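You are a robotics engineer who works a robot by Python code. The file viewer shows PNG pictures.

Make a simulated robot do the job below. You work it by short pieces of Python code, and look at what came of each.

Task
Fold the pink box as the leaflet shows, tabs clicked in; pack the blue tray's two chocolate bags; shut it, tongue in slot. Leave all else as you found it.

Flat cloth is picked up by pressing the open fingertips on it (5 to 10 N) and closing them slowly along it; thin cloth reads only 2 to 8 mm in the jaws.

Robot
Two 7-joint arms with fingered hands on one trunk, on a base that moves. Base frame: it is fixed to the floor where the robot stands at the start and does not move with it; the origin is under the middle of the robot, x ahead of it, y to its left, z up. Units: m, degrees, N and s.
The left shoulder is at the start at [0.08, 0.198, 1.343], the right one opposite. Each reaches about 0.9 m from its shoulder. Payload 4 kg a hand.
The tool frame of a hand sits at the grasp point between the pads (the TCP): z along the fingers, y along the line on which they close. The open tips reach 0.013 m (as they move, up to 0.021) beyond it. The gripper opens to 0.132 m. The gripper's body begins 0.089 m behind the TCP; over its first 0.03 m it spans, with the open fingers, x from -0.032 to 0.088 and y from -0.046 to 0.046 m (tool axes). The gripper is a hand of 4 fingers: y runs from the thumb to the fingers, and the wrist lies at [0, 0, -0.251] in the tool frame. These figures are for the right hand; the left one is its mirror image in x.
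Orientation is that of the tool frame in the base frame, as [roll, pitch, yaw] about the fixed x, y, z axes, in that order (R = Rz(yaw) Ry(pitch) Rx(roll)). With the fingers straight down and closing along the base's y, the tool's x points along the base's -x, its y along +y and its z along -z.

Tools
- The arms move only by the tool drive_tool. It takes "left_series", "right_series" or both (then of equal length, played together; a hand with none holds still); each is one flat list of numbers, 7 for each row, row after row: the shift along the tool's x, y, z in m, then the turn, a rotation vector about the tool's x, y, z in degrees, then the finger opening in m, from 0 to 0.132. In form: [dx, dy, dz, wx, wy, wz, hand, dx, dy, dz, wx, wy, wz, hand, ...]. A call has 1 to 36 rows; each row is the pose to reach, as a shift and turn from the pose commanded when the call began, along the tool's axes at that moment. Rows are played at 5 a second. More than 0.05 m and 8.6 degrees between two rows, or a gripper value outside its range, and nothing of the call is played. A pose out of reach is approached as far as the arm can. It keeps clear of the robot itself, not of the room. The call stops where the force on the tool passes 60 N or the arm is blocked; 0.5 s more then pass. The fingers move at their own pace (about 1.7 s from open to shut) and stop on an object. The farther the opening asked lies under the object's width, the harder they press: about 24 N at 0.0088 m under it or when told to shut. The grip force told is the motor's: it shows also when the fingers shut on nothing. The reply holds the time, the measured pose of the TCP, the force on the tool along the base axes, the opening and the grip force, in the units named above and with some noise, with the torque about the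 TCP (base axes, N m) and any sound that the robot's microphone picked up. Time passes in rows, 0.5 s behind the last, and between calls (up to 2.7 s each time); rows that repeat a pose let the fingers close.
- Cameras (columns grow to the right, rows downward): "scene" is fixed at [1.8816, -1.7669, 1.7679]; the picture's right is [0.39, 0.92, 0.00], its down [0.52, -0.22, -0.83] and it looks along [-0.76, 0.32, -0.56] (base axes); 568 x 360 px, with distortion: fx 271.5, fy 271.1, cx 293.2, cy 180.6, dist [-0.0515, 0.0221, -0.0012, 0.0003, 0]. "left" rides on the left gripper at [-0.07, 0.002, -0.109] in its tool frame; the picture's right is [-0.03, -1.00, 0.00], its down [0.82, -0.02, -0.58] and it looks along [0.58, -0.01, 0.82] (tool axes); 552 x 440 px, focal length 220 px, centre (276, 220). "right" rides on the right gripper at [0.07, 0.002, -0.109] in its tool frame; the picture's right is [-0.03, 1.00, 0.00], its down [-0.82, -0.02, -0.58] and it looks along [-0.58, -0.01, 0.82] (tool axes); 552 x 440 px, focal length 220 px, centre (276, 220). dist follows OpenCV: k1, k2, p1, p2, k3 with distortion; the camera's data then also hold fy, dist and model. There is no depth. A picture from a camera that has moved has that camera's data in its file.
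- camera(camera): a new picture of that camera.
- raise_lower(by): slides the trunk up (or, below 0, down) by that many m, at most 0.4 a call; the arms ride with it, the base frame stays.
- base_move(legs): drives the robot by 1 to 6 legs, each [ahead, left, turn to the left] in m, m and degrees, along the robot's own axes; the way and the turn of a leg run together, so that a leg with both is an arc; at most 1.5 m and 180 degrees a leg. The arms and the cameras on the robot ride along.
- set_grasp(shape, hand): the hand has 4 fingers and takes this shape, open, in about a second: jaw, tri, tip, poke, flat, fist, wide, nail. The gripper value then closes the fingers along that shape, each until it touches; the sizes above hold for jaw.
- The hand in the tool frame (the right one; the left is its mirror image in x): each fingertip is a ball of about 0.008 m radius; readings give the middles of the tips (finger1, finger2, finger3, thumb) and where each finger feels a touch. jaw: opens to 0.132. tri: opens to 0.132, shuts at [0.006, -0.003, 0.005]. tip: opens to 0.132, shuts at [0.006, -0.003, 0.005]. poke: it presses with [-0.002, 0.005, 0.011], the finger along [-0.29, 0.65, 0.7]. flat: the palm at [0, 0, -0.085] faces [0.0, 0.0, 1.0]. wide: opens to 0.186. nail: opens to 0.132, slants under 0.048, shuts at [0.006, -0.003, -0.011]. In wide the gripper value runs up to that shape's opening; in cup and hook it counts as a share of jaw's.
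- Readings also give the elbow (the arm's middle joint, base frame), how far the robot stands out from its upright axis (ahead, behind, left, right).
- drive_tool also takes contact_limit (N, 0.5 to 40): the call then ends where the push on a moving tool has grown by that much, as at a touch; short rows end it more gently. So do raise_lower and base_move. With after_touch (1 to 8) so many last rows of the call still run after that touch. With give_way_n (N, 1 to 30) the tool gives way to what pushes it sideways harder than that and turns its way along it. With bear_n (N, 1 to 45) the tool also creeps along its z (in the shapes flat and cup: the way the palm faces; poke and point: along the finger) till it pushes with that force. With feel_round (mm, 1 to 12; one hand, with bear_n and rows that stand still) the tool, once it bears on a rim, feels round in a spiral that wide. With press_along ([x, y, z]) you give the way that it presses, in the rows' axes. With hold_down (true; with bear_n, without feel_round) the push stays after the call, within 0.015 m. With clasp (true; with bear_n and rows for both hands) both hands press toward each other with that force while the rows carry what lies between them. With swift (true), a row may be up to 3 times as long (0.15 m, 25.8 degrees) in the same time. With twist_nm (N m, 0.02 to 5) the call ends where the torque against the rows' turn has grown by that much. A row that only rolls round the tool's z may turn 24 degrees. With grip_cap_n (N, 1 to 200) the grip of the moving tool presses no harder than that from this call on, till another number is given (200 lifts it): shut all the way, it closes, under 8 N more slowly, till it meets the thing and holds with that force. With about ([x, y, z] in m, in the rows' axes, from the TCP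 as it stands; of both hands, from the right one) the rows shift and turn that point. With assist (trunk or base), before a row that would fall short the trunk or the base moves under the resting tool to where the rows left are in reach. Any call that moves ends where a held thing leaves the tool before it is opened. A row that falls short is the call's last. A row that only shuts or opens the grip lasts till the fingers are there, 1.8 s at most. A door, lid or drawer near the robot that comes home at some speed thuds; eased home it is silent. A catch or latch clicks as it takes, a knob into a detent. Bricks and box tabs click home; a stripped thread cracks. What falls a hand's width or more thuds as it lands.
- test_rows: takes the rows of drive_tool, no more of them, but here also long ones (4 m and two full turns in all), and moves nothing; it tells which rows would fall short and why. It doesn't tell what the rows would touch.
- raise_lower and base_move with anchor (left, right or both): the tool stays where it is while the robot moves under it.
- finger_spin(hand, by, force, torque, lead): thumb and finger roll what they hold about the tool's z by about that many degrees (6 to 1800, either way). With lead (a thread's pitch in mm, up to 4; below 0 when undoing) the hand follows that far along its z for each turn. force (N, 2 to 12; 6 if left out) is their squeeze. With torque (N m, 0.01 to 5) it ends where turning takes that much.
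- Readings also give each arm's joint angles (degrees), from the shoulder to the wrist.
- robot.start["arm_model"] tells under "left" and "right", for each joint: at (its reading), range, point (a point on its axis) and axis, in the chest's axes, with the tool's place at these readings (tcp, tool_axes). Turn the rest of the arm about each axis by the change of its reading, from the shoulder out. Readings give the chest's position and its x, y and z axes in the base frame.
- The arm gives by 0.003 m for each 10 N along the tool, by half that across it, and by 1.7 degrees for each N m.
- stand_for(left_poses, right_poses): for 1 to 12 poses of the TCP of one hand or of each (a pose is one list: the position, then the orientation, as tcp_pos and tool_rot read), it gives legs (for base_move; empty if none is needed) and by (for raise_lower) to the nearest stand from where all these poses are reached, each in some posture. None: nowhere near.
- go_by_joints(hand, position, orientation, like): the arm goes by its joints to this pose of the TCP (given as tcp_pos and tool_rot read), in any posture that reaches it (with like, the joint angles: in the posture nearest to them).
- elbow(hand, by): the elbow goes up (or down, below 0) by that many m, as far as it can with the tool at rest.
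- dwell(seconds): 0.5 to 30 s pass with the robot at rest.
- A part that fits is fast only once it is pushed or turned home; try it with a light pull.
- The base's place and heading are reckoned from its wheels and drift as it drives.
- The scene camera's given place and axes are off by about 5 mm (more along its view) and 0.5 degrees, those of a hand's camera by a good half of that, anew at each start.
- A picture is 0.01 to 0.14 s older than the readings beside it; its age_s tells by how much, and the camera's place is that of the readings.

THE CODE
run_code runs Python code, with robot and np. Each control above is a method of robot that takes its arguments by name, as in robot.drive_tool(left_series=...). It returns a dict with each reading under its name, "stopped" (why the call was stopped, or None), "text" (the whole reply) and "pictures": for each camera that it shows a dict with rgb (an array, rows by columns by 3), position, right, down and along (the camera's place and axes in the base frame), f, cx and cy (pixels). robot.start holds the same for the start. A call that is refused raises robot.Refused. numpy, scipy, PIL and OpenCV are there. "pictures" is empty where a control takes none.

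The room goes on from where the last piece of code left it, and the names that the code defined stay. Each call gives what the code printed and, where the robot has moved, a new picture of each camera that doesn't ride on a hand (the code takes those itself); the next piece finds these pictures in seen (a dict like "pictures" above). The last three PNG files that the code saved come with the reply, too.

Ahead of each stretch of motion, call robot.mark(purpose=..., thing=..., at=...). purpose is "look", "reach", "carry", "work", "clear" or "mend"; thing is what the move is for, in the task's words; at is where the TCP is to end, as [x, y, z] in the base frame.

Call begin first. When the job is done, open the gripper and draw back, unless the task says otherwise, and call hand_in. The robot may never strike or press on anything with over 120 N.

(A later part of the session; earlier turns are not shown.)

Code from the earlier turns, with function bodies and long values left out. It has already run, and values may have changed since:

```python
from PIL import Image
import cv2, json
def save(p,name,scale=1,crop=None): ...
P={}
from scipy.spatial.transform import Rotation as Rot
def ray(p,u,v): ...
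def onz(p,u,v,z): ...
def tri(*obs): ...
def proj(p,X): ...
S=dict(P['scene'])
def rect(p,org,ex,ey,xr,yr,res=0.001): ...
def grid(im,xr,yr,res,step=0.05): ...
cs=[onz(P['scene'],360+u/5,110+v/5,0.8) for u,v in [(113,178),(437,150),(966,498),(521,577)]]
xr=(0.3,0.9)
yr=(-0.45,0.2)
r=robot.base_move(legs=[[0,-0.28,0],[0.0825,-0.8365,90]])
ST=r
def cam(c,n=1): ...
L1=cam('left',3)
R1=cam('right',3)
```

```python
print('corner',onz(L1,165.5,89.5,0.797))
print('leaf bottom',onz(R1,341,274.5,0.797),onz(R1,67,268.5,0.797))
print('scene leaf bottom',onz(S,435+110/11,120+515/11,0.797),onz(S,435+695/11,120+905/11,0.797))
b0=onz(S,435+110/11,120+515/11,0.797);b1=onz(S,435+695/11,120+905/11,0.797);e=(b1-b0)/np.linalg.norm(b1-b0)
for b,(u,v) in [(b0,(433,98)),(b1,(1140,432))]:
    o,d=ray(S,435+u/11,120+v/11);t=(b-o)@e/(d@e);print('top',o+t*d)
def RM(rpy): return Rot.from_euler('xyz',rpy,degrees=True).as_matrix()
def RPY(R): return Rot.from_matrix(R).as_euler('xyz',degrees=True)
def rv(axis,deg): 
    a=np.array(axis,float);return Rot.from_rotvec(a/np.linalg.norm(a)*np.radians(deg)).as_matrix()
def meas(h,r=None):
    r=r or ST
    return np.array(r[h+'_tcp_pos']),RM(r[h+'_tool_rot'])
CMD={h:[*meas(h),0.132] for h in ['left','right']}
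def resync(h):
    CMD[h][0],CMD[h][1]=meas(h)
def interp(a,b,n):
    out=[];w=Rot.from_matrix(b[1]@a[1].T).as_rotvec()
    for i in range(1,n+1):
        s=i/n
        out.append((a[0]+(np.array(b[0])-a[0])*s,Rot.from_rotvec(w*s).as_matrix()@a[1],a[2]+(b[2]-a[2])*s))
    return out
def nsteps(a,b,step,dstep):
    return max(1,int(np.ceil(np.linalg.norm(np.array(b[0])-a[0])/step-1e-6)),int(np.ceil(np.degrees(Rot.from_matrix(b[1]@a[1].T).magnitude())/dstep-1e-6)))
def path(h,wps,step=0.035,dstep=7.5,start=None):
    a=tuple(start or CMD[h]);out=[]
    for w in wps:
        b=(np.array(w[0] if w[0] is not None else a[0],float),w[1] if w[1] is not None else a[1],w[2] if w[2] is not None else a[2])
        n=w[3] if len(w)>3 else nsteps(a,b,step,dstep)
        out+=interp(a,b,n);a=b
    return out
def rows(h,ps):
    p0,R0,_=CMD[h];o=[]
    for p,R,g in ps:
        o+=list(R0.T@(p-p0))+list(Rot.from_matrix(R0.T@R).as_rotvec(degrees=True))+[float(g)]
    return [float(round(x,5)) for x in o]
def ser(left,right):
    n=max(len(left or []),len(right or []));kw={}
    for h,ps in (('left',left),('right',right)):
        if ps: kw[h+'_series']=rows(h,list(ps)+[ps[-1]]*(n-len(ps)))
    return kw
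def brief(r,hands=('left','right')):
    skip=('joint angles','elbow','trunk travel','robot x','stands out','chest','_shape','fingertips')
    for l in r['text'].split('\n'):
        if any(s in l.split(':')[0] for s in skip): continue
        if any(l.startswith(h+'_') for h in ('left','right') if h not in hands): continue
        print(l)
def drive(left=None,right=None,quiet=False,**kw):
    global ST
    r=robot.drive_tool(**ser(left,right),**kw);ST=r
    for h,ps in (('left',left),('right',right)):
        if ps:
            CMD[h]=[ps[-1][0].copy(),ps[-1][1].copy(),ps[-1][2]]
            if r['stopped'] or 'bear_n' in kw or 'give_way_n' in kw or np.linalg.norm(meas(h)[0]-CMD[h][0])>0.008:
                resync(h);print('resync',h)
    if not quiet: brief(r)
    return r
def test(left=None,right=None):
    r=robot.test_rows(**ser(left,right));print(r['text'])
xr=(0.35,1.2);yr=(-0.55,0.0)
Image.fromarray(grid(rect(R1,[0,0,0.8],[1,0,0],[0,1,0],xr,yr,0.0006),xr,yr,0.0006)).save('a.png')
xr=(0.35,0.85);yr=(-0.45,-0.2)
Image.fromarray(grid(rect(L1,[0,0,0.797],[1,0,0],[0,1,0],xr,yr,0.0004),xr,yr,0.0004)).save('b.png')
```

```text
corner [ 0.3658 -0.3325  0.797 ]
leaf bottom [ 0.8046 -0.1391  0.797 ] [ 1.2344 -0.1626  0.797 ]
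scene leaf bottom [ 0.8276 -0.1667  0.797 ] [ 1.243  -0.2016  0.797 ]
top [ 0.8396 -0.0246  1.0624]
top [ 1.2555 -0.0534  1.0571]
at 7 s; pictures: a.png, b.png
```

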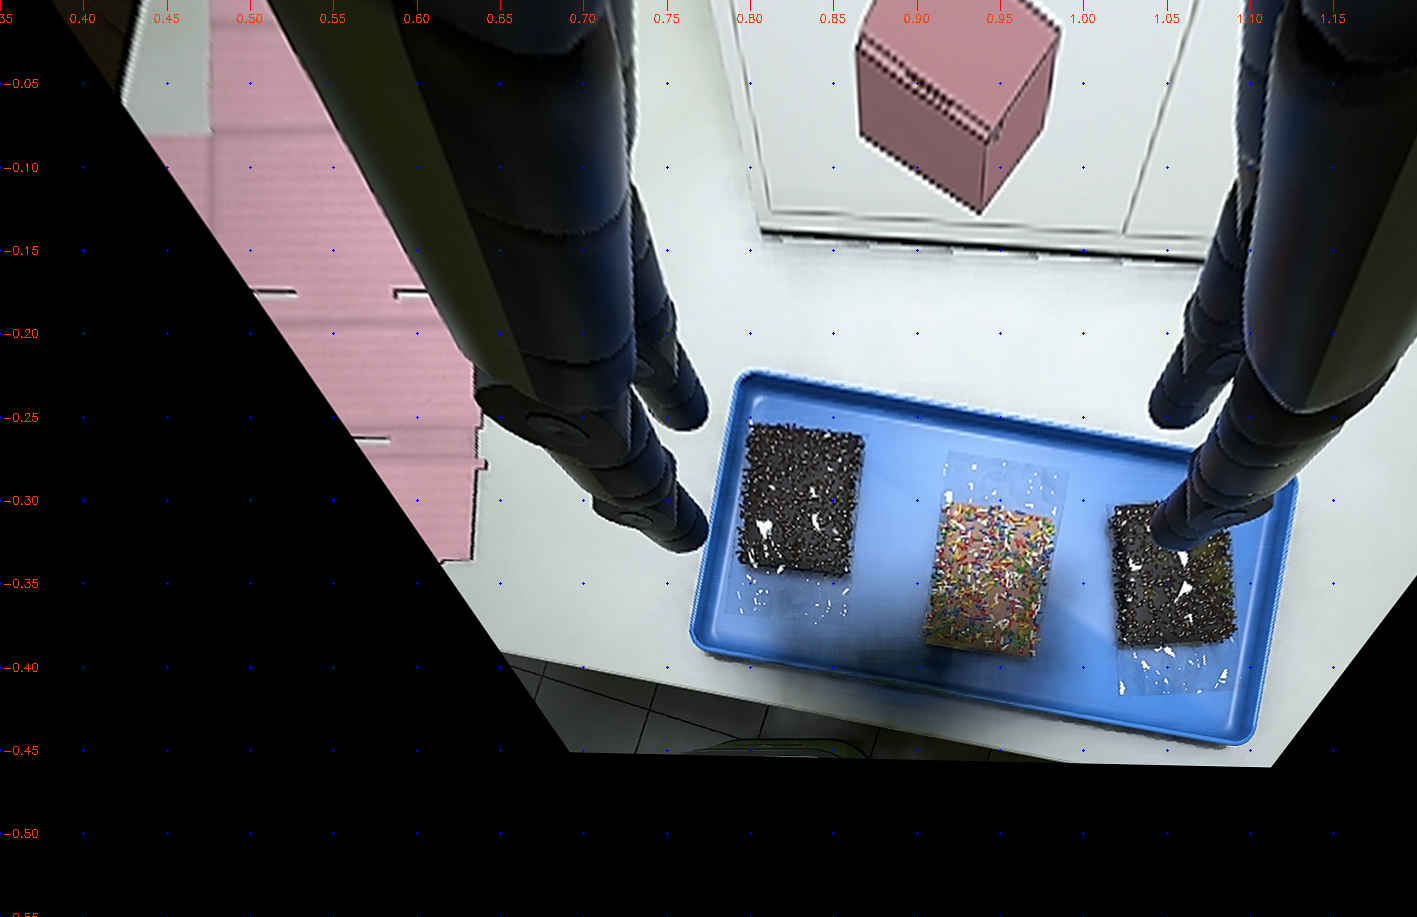

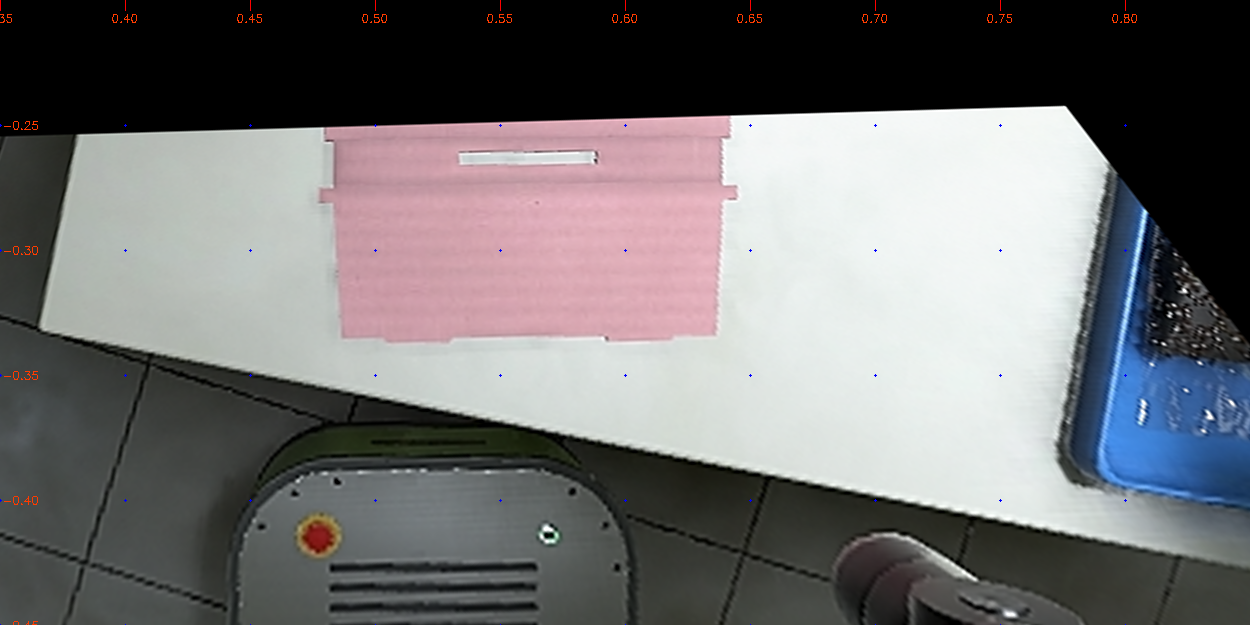

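```python
RD=RM([180,0,-90])   # fingers down, tool y to the robot's left
def campose(h,cpos,R):
    off=np.array([0.07 if h=='right' else -0.07,0.002,-0.109]);return np.array(cpos)-R@off
Rl=rv([1,0,0],55)@RD
pl=campose('right',[0.99,-0.33,1.03],Rl);print(pl,Rl[:,2])
pp=path('right',[(pl,Rl,None)])
test(right=pp)
robot.mark(purpose="look",thing="leaflet",at=list(pl))
r=drive(right=pp)
R2=cam('right',6)
save(R2,'r.png',2)
im=rect(R2,[1.02,-0.15,0.797],[0.998,-0.055,0],np.array([0.026,0.465,0.885]),(-0.25,0.25),(-0.02,0.33),0.00035)
Image.fromarray(im).save('a.png')
```

```text
[ 0.992  -0.2006  1.0248] [-0.      0.8192 -0.5736]
right hand would fall short: row 7, 8 (row 7: joint 5 at its end (1 is at the shoulder); short by 0.024 m and 7.0 degrees; another posture of the arm reaches the last pose; with assist the robot looks for a place from which the rows are in reach)
right fingertips at the last pose, as now bent (base frame): [[0.918, -0.208, 1.008], [0.919, -0.188, 1.037], [1.067, -0.188, 1.037], [1.066, -0.208, 1.008]]
resync right
clock: 9.4
left_tcp_pos: [0.5044, -0.3726, 0.9985]
left_tool_rot: [179.9, -0.1, -89.9]
left_force: [-0.3, 0.2, -0.1]
left_wrist_torque: [0.05, -0.05, 0.01]
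left_width: 0.1321
left_finger_force: 0.0
right_tcp_pos: [0.971, -0.2388, 0.9985]
right_tool_rot: [-180.0, 41.3, -89.8]
right_force: [-0.2, 0.3, -0.1]
right_wrist_torque: [-0.05, -0.01, -0.03]
right_width: 0.1318
right_finger_force: 0.1
right hand out of reach, approached as far as the arm can: row 7 (row 7: joint 5 at its end (1 is at the shoulder); short by 0.025 m and 7.0 degrees)
right joints allow a turn about the tool's z of: [140.0, -190.0]
at 9 s; pictures: scene, r.png, a.png
```

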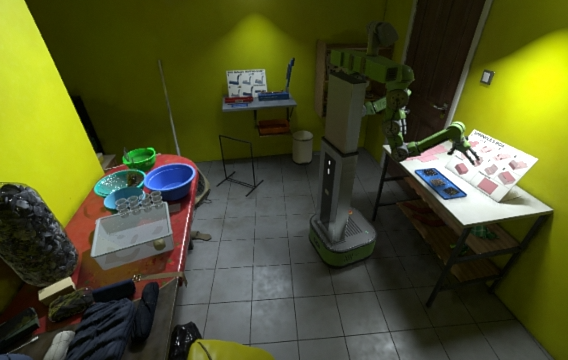

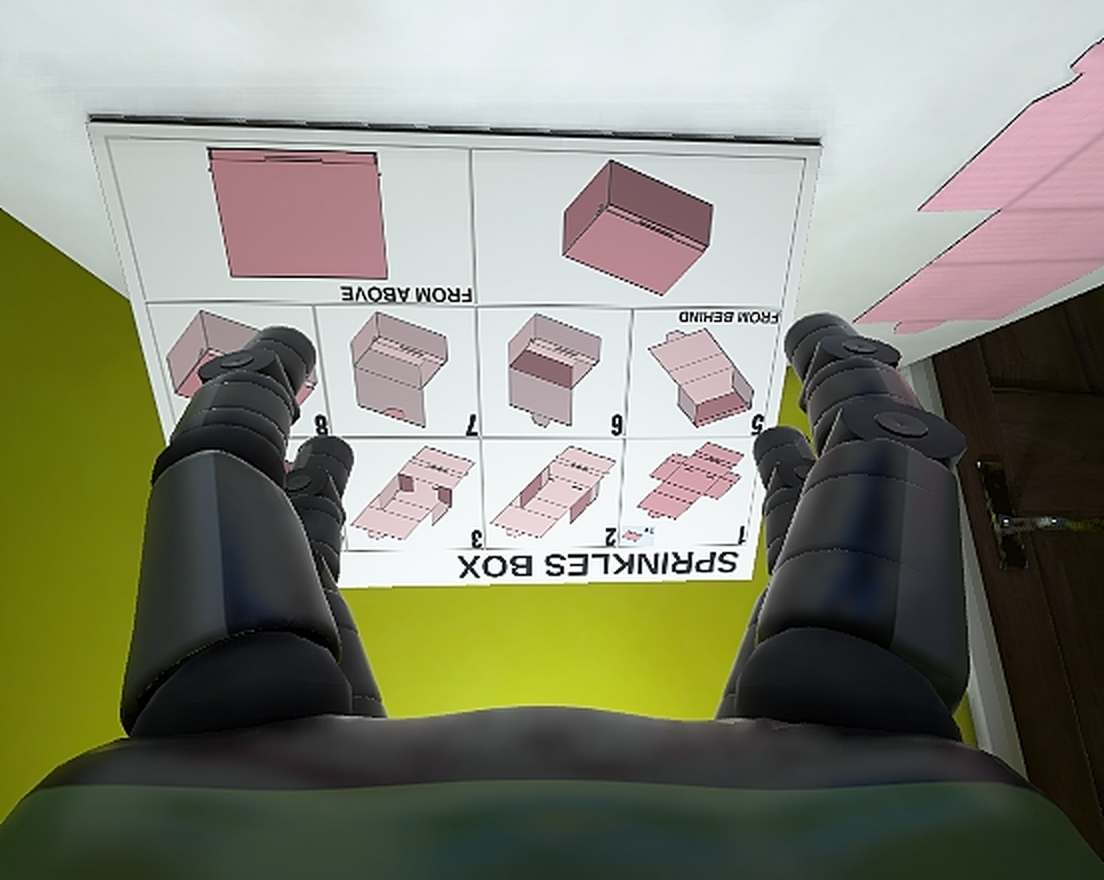

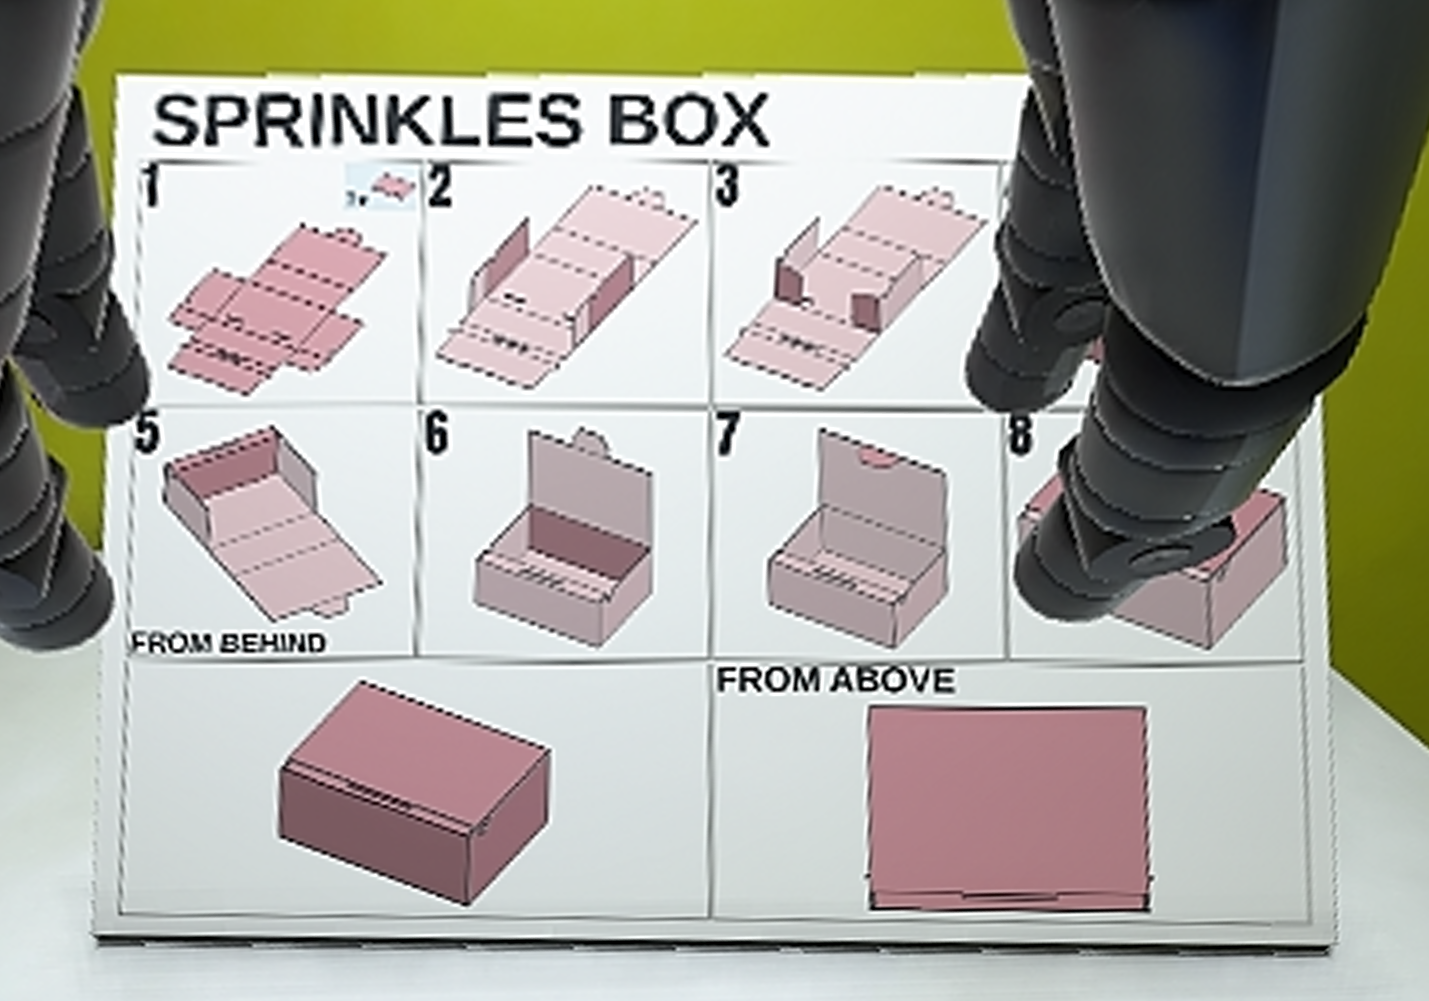

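```python
AM=robot.start['arm_model']
def chest(r=None):
    r=r or ST
    return np.array(r['chest position']),np.array(r['chest axes']).T
def fk(h,q,ch=None,full=False):
    m=AM[h];R=np.eye(3);t=np.zeros(3);pts=[];axs=[]
    for i in range(7):
        a=np.array(m['axis'][i]);a=a/np.linalg.norm(a);p=np.array(m['point'][i])
        pts.append(R@p+t);axs.append(R@a)
        Ri=Rot.from_rotvec(a*np.radians(q[i]-m['at'][i])).as_matrix()
        t=R@(p-Ri@p)+t;R=R@Ri
    cp,cR=ch or chest()
    P_=cp+cR@(R@np.array(m['tcp'])+t);R_=cR@R@np.array(m['tool_axes']).T
    if full: return P_,R_,np.array([cp+cR@p for p in pts]),np.array([cR@a for a in axs])
    return P_,R_
for h in ['left','right']:
    p,R=fk(h,ST[h+'_joint angles']);print(h,ST[h+'_joint angles'],p,RPY(R),meas(h)[0],ST[h+'_tool_rot'])
    print(fk(h,ST[h+'_joint angles'],full=True)[2])
save(R2,'r.png',7,(410,0,552,190))
xr=(0.35,0.85);yr=(-0.3,0.2)
Image.fromarray(grid(rect(R2,[0,0,0.797],[1,0,0],[0,1,0],xr,yr,0.0005),xr,yr,0.0005)).save('b.png')
```

```text
left [-23.8, -41.2, 92.9, 66.2, 106.1, 163.5, -140.0] [ 0.5026 -0.3746  0.9998] [179.9024  -0.0304 -89.7162] [ 0.5044 -0.3726  0.9985] [179.9, -0.1, -89.9]
[[ 0.3711 -0.6768  1.4425]
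 [ 0.3711 -0.6769  1.3424]
 [ 0.3268 -0.7783  1.2161]
 [ 0.3884 -0.637   1.1403]
 [ 0.4297 -0.5425  1.1541]
 [ 0.5031 -0.3745  1.2511]
 [ 0.5029 -0.3744  1.1811]]
right [37.4, 0.4, 14.9, 114.6, 165.0, 116.0, 23.4] [ 0.9695 -0.2405  1.0011] [-179.9226   41.3247  -89.7219] [ 0.971  -0.2388  0.9985] [-180.0, 41.3, -89.8]
[[ 0.7662 -0.6753  1.4424]
 [ 0.7661 -0.6753  1.3423]
 [ 0.7668 -0.6744  1.1744]
 [ 0.8145 -0.6115  1.0219]
 [ 0.8737 -0.5334  1.0568]
 [ 0.97   -0.4065  1.1899]
 [ 0.9698 -0.3603  1.1374]]
at 9 s; pictures: r.png, b.png
```

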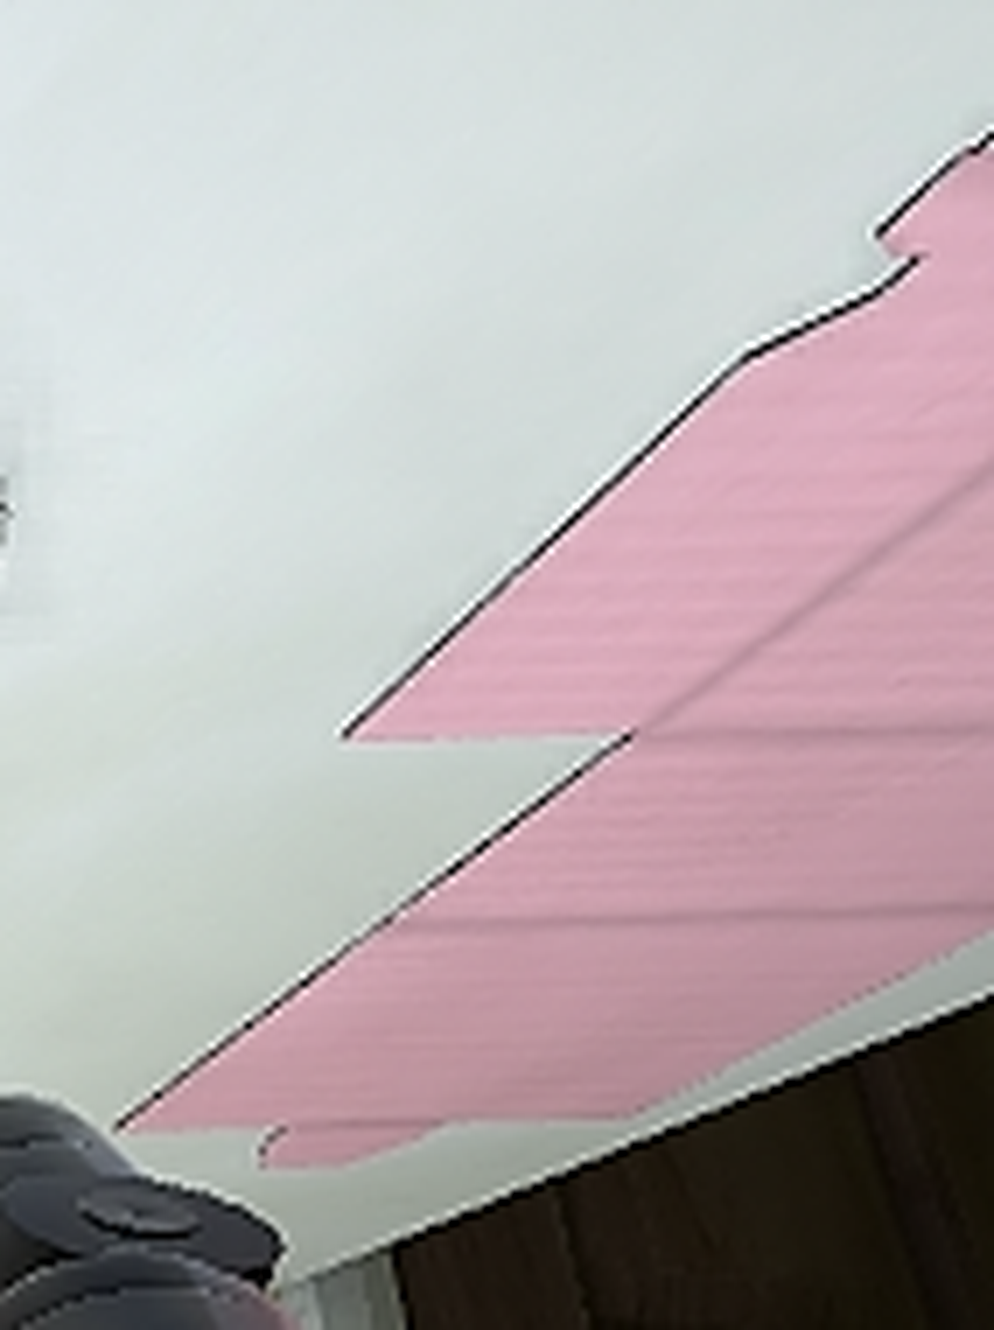

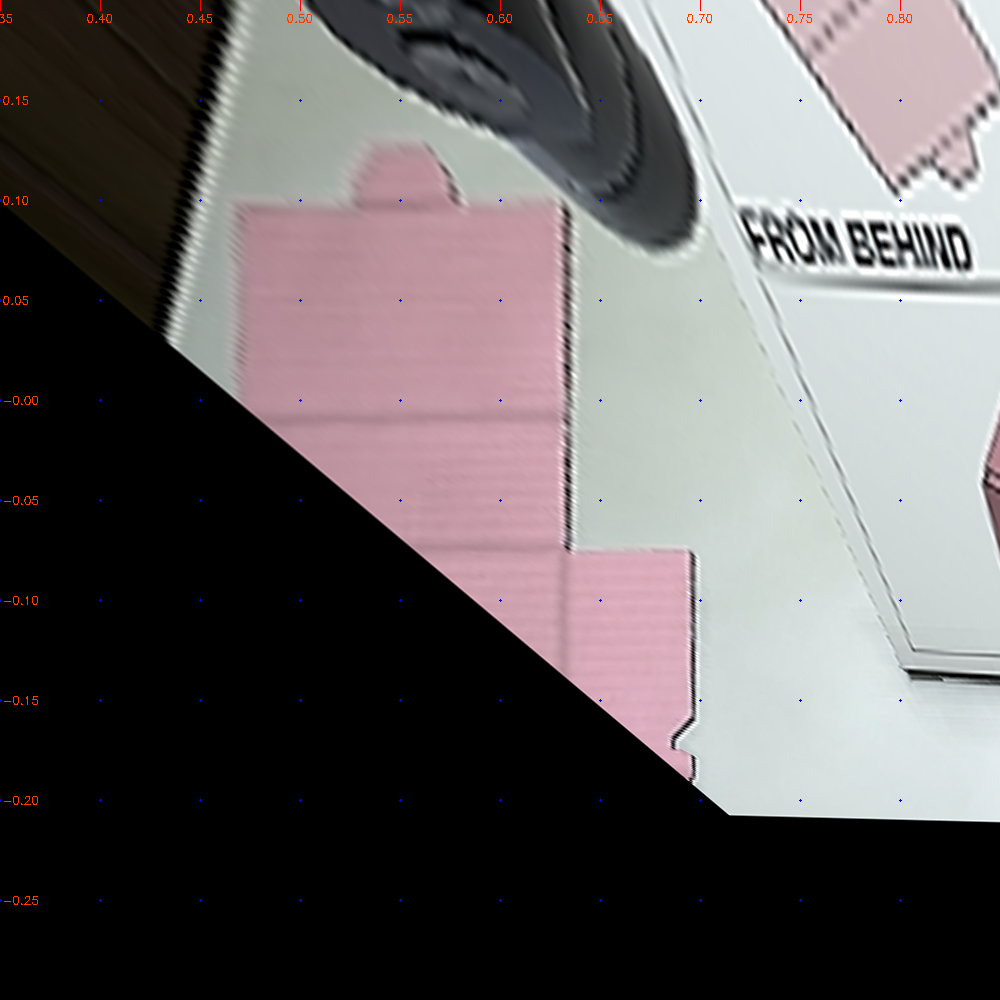

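```python
robot.mark(purpose="reach",thing="pink box, right side wall",at=[0.71,-0.13,0.81])
r=robot.set_grasp(shape='nail',hand='right');ST=r
print(r['text'])
R3=cam('right',4);save(R3,'r.png',2)
```

```text
clock: 10.3
left_tcp_pos: [0.5043, -0.3727, 0.9985]
left_tool_rot: [179.9, -0.1, -89.9]
left_force: [-0.3, 0.3, 0.8]
left_wrist_torque: [0.02, -0.03, 0.01]
left_width: 0.1321
left_finger_force: 0.1
left_shape: jaw
left_fingertips: [[-0.018, 0.0743, 0.005], [0.0178, 0.0735, 0.0052], [0.0178, -0.0746, 0.006], [-0.0179, -0.0734, 0.0058]]
left_joint angles: [-23.8, -41.2, 92.9, 66.2, 106.1, 163.5, -140.0]
left_elbow: [0.3898, -0.6376, 1.1389]
right_tcp_pos: [0.9709, -0.2389, 0.9985]
right_tool_rot: [-180.0, 41.2, -89.8]
right_force: [0.0, 0.0, -0.6]
right_wrist_torque: [0.01, -0.01, -0.02]
right_width: 0.1318
right_finger_force: 0.0
right_shape: nail
right_fingertips: [[0.0188, 0.074, 0.0058], [-0.0176, 0.073, 0.0056], [-0.0174, -0.0746, 0.0046], [0.0171, -0.0739, 0.0047]]
right_joint angles: [37.4, 0.4, 14.9, 114.6, 165.0, 116.0, 23.4]
right_elbow: [0.8141, -0.6106, 1.0196]
trunk travel left (down, up): [-0.751, 0.089]
robot x, y, heading: [0.5697, -0.7571, 90.2]
stands out: [0.545, 0.275, 0.316, 0.487]
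chest position: [0.5695, -0.7544, 1.3423]
chest axes: [[-0.0039, 1.0, -0.0014], [-1.0, -0.0039, 0.0007], [0.0007, 0.0014, 1.0]]
at 10 s; pictures: scene, r.png
```

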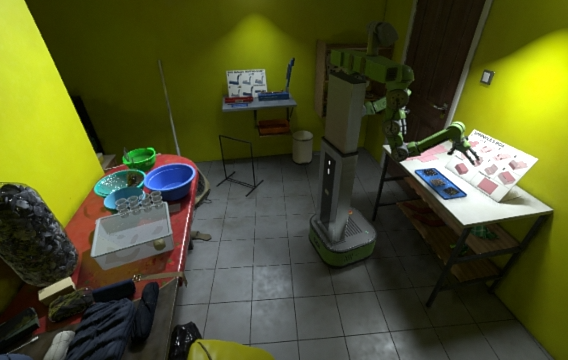

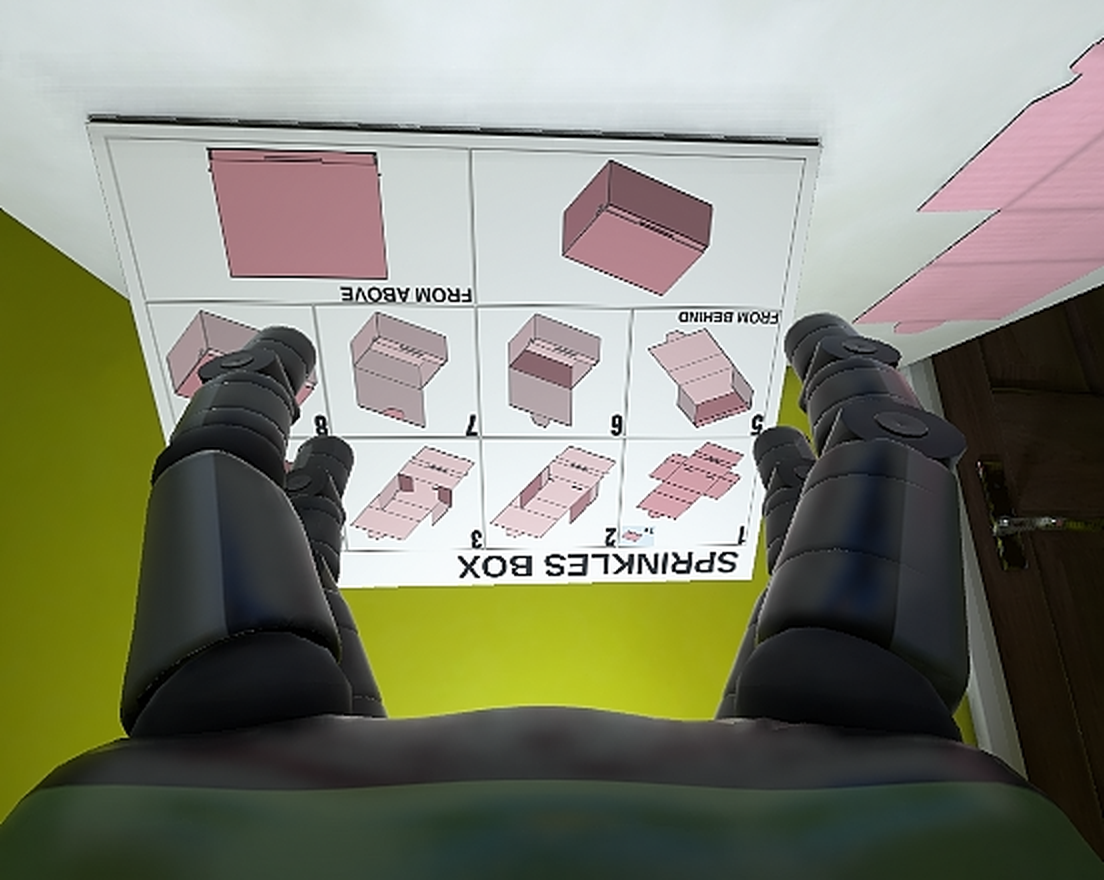

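```python
from scipy.optimize import least_squares
def ik(h,p,R,q0=None,dz=0,dxy=(0,0),wq=0.002):
    cp,cR=chest();ch=(cp+np.array([dxy[0],dxy[1],dz]),cR)
    rg=np.array(AM[h]['range']);q0=np.clip(np.array(q0 if q0 is not None else ST[h+'_joint angles'],float),rg[:,0]+.5,rg[:,1]-.5)
    mid=rg.mean(1);hw=(rg[:,1]-rg[:,0])/2
    def f(q):
        P_,R_=fk(h,q,ch)
        return np.r_[(P_-p)*10,Rot.from_matrix(R_@R.T).as_rotvec()*2,wq*((q-mid)/hw)**4*5]
    s=least_squares(f,q0,bounds=(rg[:,0],rg[:,1]),x_scale=50,xtol=1e-5,ftol=1e-5)
    e=f(s.x);mar=np.minimum(s.x-rg[:,0],rg[:,1]-s.x)
    return s.x,np.linalg.norm(e[:3])/10,np.degrees(np.linalg.norm(e[3:6])/2),mar
def ikp(h,p,R,**k):
    q,ep,er,mar=ik(h,np.array(p,float),R,**k);print(h,np.round(p,3),np.round(q),'err %.3f %.1f'%(ep,er),'margin %.0f j%d'%(mar.min(),mar.argmin()+1));return q
Z=lambda d:rv([0,0,1],d);X=lambda d:rv([1,0,0],d);Y=lambda d:rv([0,1,0],d)
for dz in [0,-0.05,-0.1,-0.15]:
    print(dz)
    ikp('right',[0.70,-0.13,0.80],RD,dz=dz)
    ikp('right',[0.70,-0.13,0.80],Y(20)@RD,dz=dz)
    ikp('right',[0.62,-0.13,0.85],Y(40)@RD,dz=dz)
    ikp('right',[0.64,-0.02,0.80],RD,dz=dz)
    ikp('right',[0.56,-0.34,0.80],Z(90)@RD,dz=dz)
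    ikp('left',[0.53,-0.13,0.81],Z(90)@RD,dz=dz)
    ikp('left',[0.42,-0.13,0.80],Y(-20)@RD,dz=dz)
    ikp('left',[0.50,-0.13,0.85],Y(-40)@RD,dz=dz)
```

```text
0
right [ 0.7  -0.13  0.8 ] [ -7.  41.   2.  43. 148. 102.  65.] err 0.000 0.0 margin 16 j5
right [ 0.7  -0.13  0.8 ] [  1.  45. -12.  54. 164. 105.  55.] err 0.007 2.9 margin 0 j5
right [ 0.62 -0.13  0.85] [ -3.  43. -12.  67. 164. 121.  54.] err 0.029 14.9 margin 0 j5
right [ 0.64 -0.02  0.8 ] [-11.  64. -12.  19. 161.  71.  81.] err 0.039 11.2 margin 3 j5
right [ 0.56 -0.34  0.8 ] [-31.  -0.  19.  83. 135. 126. -13.] err 0.000 0.0 margin 29 j5
left [ 0.53 -0.13  0.81] [-16.  49.  -1.  34. 150.  98. -13.] err 0.000 0.0 margin 14 j5
left [ 0.42 -0.13  0.8 ] [   2.   45.  -12.   53.  164.  105. -127.] err 0.007 2.9 margin 0 j5
left [ 0.5  -0.13  0.85] [  -2.   43.  -12.   66.  164.  122. -128.] err 0.029 14.4 margin 0 j5
-0.05
right [ 0.7  -0.13  0.8 ] [ -7.  38.   5.  53. 141. 117.  58.] err 0.000 0.0 margin 23 j5
right [ 0.7  -0.13  0.8 ] [  2.  39.   0.  54. 162. 115.  51.] err 0.000 0.0 margin 2 j5
right [ 0.62 -0.13  0.85] [ -1.  44. -12.  70. 164. 129.  51.] err 0.021 10.8 margin 0 j5
right [ 0.64 -0.02  0.8 ] [-11.  69. -12.  19. 158.  79.  78.] err 0.028 8.7 margin 6 j5
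right [ 0.56 -0.34  0.8 ] [-31. -16.  56.  62. 135. 127. -14.] err 0.000 0.0 margin 29 j5
left [ 0.53 -0.13  0.81] [-16.  44.   3.  46. 143. 114. -21.] err 0.000 0.0 margin 21 j5
left [ 0.42 -0.13  0.8 ] [   4.   39.    1.   53.  162.  115. -131.] err 0.000 0.0 margin 2 j5
left [ 0.5  -0.13  0.85] [   0.   45.  -12.   69.  164.  130. -131.] err 0.020 10.2 margin 0 j5
-0.1
right [ 0.7  -0.13  0.8 ] [ -7.  32.  21.  49. 135. 127.  52.] err 0.000 0.0 margin 29 j5
right [ 0.7  -0.13  0.8 ] [  2.  38.   3.  62. 155. 128.  46.] err 0.000 0.0 margin 9 j5
right [ 0.62 -0.13  0.85] [ -0.  46. -12.  74. 164. 136.  49.] err 0.012 6.9 margin 0 j5
right [ 0.64 -0.02  0.8 ] [-11.  73. -12.  19. 155.  87.  75.] err 0.020 6.6 margin 9 j5
right [ 0.56 -0.34  0.8 ] [-31. -21.  70.  57. 130. 134. -18.] err 0.000 0.0 margin 25 j3
left [ 0.53 -0.13  0.81] [-16.  40.  12.  49. 136. 126. -28.] err 0.000 0.0 margin 28 j5
left [ 0.42 -0.13  0.8 ] [   4.   38.    4.   60.  155.  128. -135.] err 0.000 0.0 margin 9 j5
left [ 0.5  -0.13  0.85] [   1.   46.  -12.   73.  164.  137. -133.] err 0.012 6.3 margin 0 j5
-0.15
right [ 0.7  -0.13  0.8 ] [ -7.  27.  42.  35. 133. 131.  49.] err 0.000 0.0 margin 31 j5
right [ 0.7  -0.13  0.8 ] [  2.  34.  15.  60. 148. 139.  41.] err 0.000 0.0 margin 16 j5
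right [ 0.62 -0.13  0.85] [  1.  48. -12.  78. 164. 142.  48.] err 0.006 3.2 margin 0 j5
right [ 0.64 -0.02  0.8 ] [-11.  78. -12.  19. 151.  95.  72.] err 0.014 4.9 margin 13 j5
right [ 0.56 -0.34  0.8 ] [-31. -22.  78.  55. 122. 145. -26.] err 0.000 0.0 margin 17 j3
left [ 0.53 -0.13  0.81] [-16.  35.  33.  36. 133. 130. -31.] err 0.000 0.0 margin 31 j5
left [ 0.42 -0.13  0.8 ] [   4.   30.   28.   48.  151.  135. -138.] err 0.000 0.0 margin 13 j5
left [ 0.5  -0.13  0.85] [   2.   48.  -12.   77.  164.  143. -134.] err 0.005 2.7 margin 0 j5
at 10 s; pictures: none, as the robot has not moved
```

```python
def ok(left=None,right=None,show=True):
    t=robot.test_rows(**ser(left,right))['text']
    bad='fall short' in t
    if bad and show: print(t)
    return not bad
def go(left=None,right=None,**kw):
    if not ok(left,right): raise RuntimeError('not reachable')
    return drive(left,right,**kw)
RL90=Z(90)@RD
pl=path('left',[([0.52,-0.15,1.04],RL90,None,12)])
pr=path('right',[([0.85,-0.22,1.02],X(15)@RD,0.09,6),([0.725,-0.145,1.04],RD,0.04,6)])
robot.mark(purpose="reach",thing="pink box",at=[0.725,-0.145,1.04])
r=go(pl,pr)
print(r['right_fingertips'])
L4=cam('left',4);R4=cam('right',4);save(L4,'l.png',2);save(R4,'r.png',2)
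```

```text
clock: 13.4
left_tcp_pos: [0.5207, -0.1514, 1.0406]
left_tool_rot: [-179.9, 0.0, 0.1]
left_force: [0.3, 0.3, -0.3]
left_wrist_torque: [-0.03, -0.01, 0.01]
left_width: 0.1321
left_finger_force: 0.1
right_tcp_pos: [0.7236, -0.1451, 1.0405]
right_tool_rot: [-179.8, 0.1, -90.1]
right_force: [0.5, 0.4, 0.1]
right_wrist_torque: [0.0, 0.01, 0.0]
right_width: 0.0384
right_finger_force: 0.1
left joints allow a turn about the tool's z of: [140.0, -230.0]
right joints allow a turn about the tool's z of: [150.0, -220.0]
[[0.0185, 0.0256, -0.0119], [-0.0181, 0.025, -0.012], [-0.0181, -0.0249, -0.0121], [0.0182, -0.0302, -0.0088]]
at 13 s; pictures: scene, l.png, r.png
```

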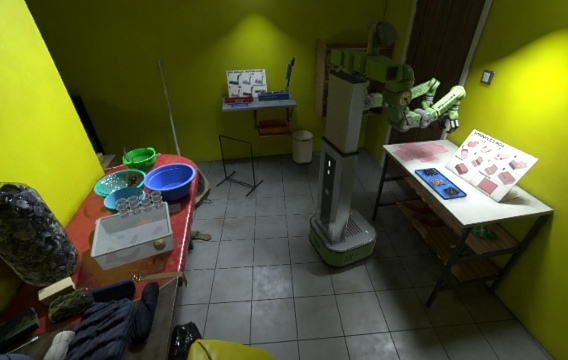

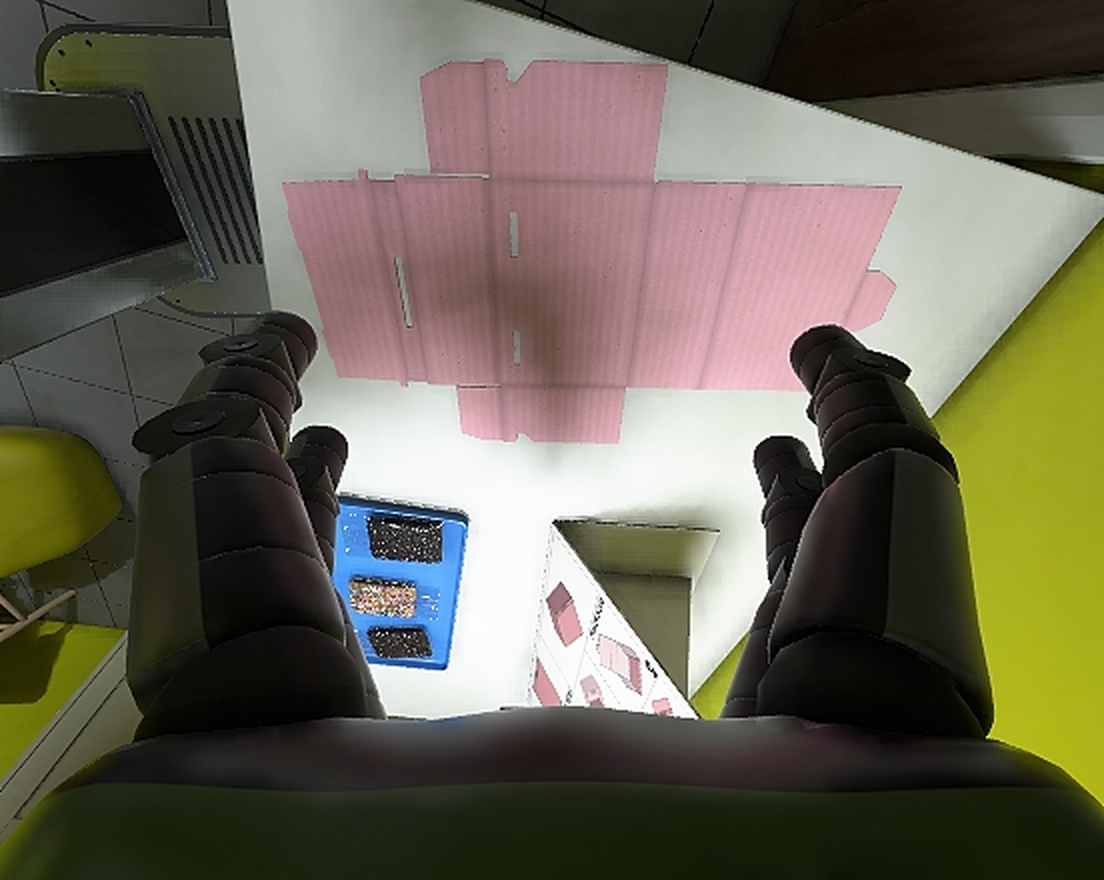

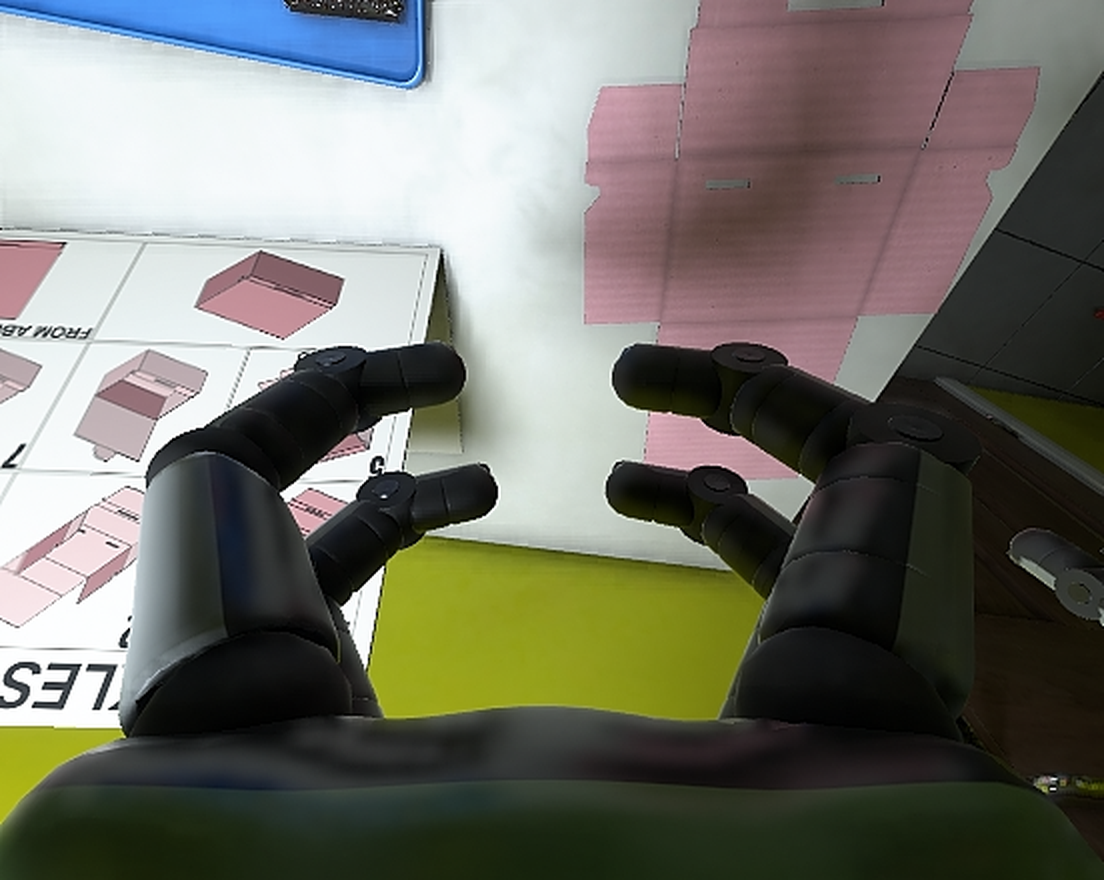

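```python
prs={'Rwall back corner':((618,443),(584,323)),'Rwall root back':((625,388),(658,323)),'Lwall root back':((656,181),(857,316)),'R ear corner':((462,433),(602,86)),'L ear corner':((421,75),(1039,68)),'slotR':((517,348),(728,184)),'slotL':((514,234),(858,180))}
for k,(a,b) in prs.items():
    print(k,tri((L4,a[0]/2,a[1]/2),(R4,b[0]/2,b[1]/2)))
r=robot.dwell(seconds=0.5) if False else None
xr=(0.38,0.74);yr=(-0.36,0.15)
Image.fromarray(np.hstack([grid(rect(p,[0,0,0.797],[1,0,0],[0,1,0],xr,yr,0.0005),xr,yr,0.0005) for p in [L4,R4]])).save('b.png')
R4b=cam('right',6)
save(R4b,'r.png',6,(160,155,390,280))
```

```text
Rwall back corner (array([ 0.7013, -0.0818,  0.7957]), [0.0005233367269194293, 0.0005233367269193615])
Rwall root back (array([ 0.6399, -0.0816,  0.7962]), [0.0005457866743452093, 0.0005457866743452121])
Lwall root back (array([ 0.4769, -0.0814,  0.7949]), [0.0008999413089028314, 0.0008999413089028924])
R ear corner (array([ 0.6925, -0.235 ,  0.7973]), [0.0006572165394300383, 0.0006572165394301428])
L ear corner (array([ 0.4245, -0.2365,  0.7958]), [0.0005833372208249022, 0.0005833372208249774])
slotR (array([ 0.603 , -0.1798,  0.7974]), [0.000338199469038964, 0.0003381994690389222])
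slotL (array([ 0.5136, -0.1801,  0.797 ]), [2.5183638895011433e-06, 2.5183638894797752e-06])
at 13 s; pictures: b.png, r.png
```

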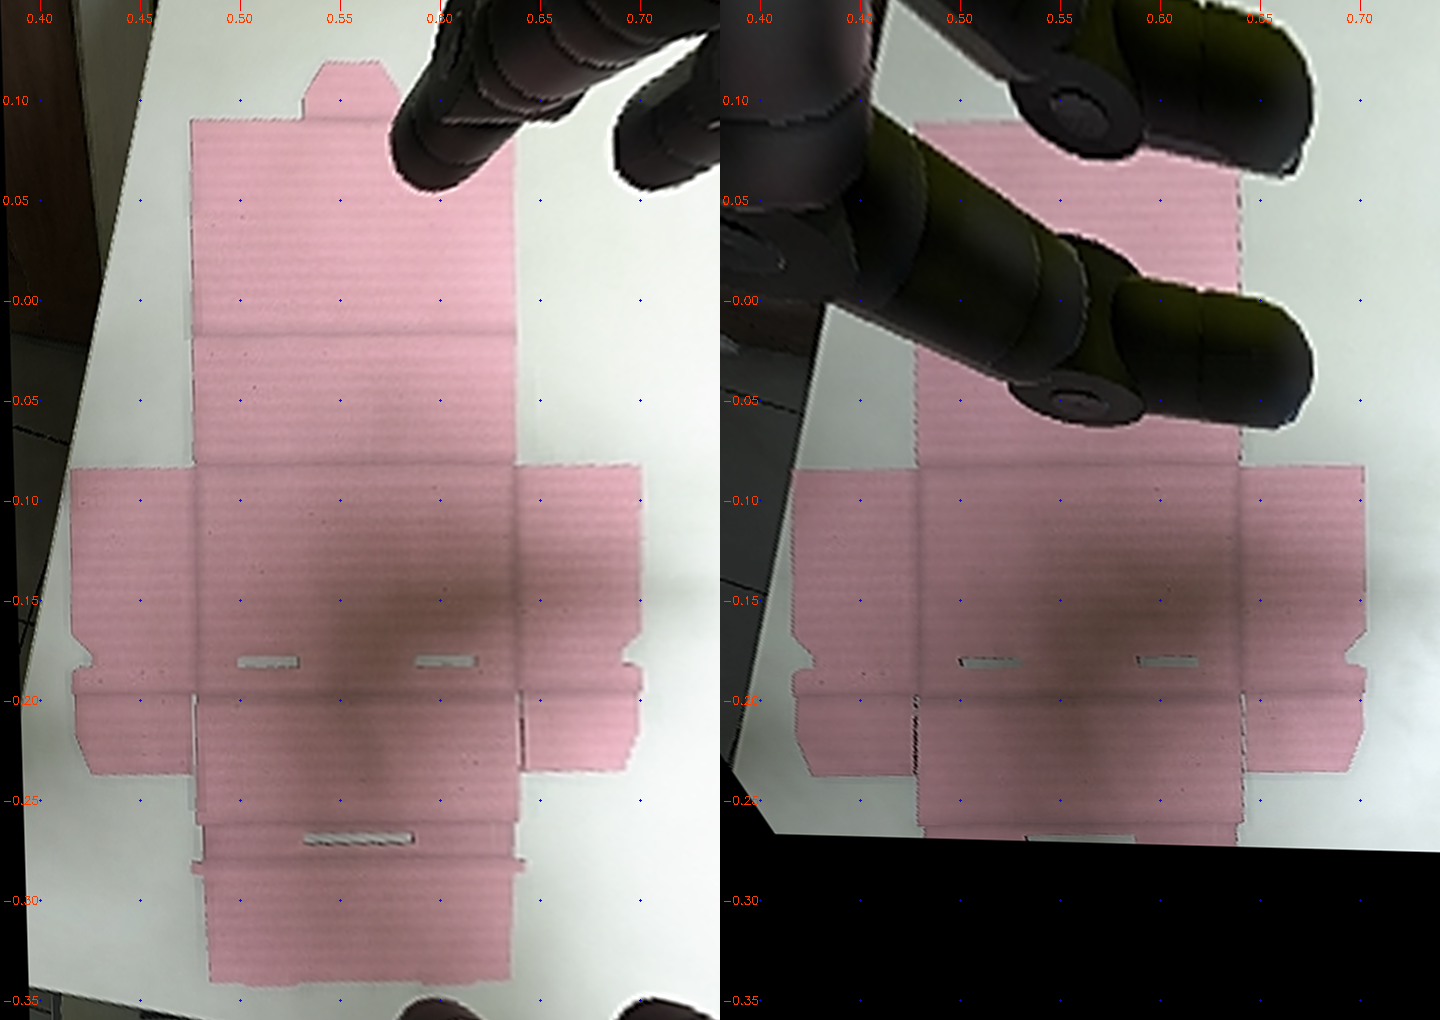

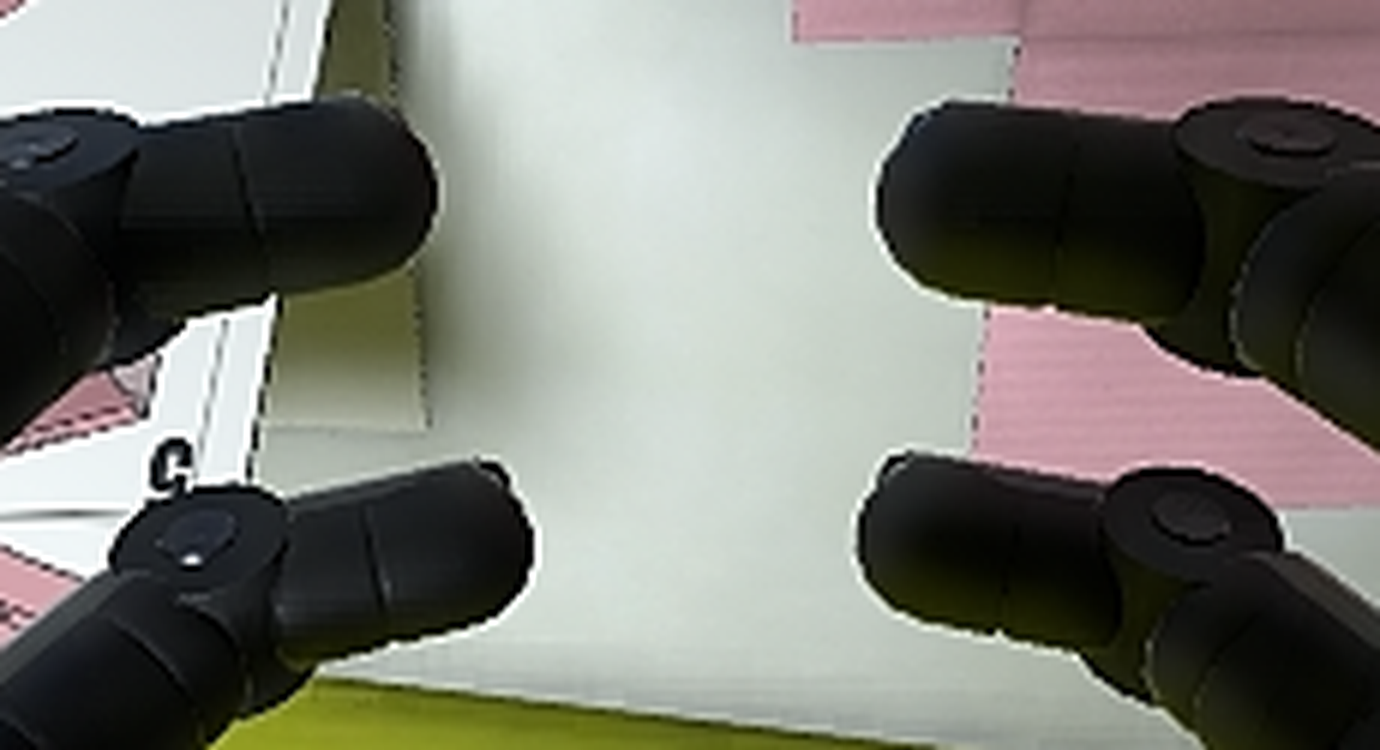

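```python
robot.mark(purpose="reach",thing="pink box",at=[0.51,-0.135,0.81])
def trunk(by,**k):
    global ST
    r=robot.raise_lower(by=by,**k);ST=r
    for h in ['left','right']:
        if k.get('anchor') not in (h,'both'): resync(h)
    brief(r);return r
r=trunk(-0.13)
print(r['right_fingertips'],r['chest position'],r['left_elbow'],r['right_elbow'])
L5=cam('left',4);R5=cam('right',4);save(L5,'l.png',2);save(R5,'r.png',2)
```

```text
clock: 15.4
left_tcp_pos: [0.5193, -0.1515, 0.9104]
left_tool_rot: [180.0, 0.0, 0.0]
left_force: [0.0, -0.3, 0.4]
left_wrist_torque: [0.07, -0.01, -0.01]
left_width: 0.1321
left_finger_force: 0.1
right_tcp_pos: [0.7247, -0.1446, 0.9096]
right_tool_rot: [-179.9, 0.1, -90.1]
right_force: [0.8, -0.4, 0.2]
right_wrist_torque: [-0.01, 0.03, -0.01]
right_width: 0.0389
right_finger_force: 0.0
[[0.0175, 0.0278, -0.0119], [-0.018, 0.0266, -0.0106], [-0.0175, -0.0281, -0.0113], [0.0183, -0.0276, -0.0105]] [0.5697, -0.7526, 1.2161] [0.4378, -0.4383, 1.0759] [0.7454, -0.4333, 1.0504]
at 15 s; pictures: scene, l.png, r.png
```

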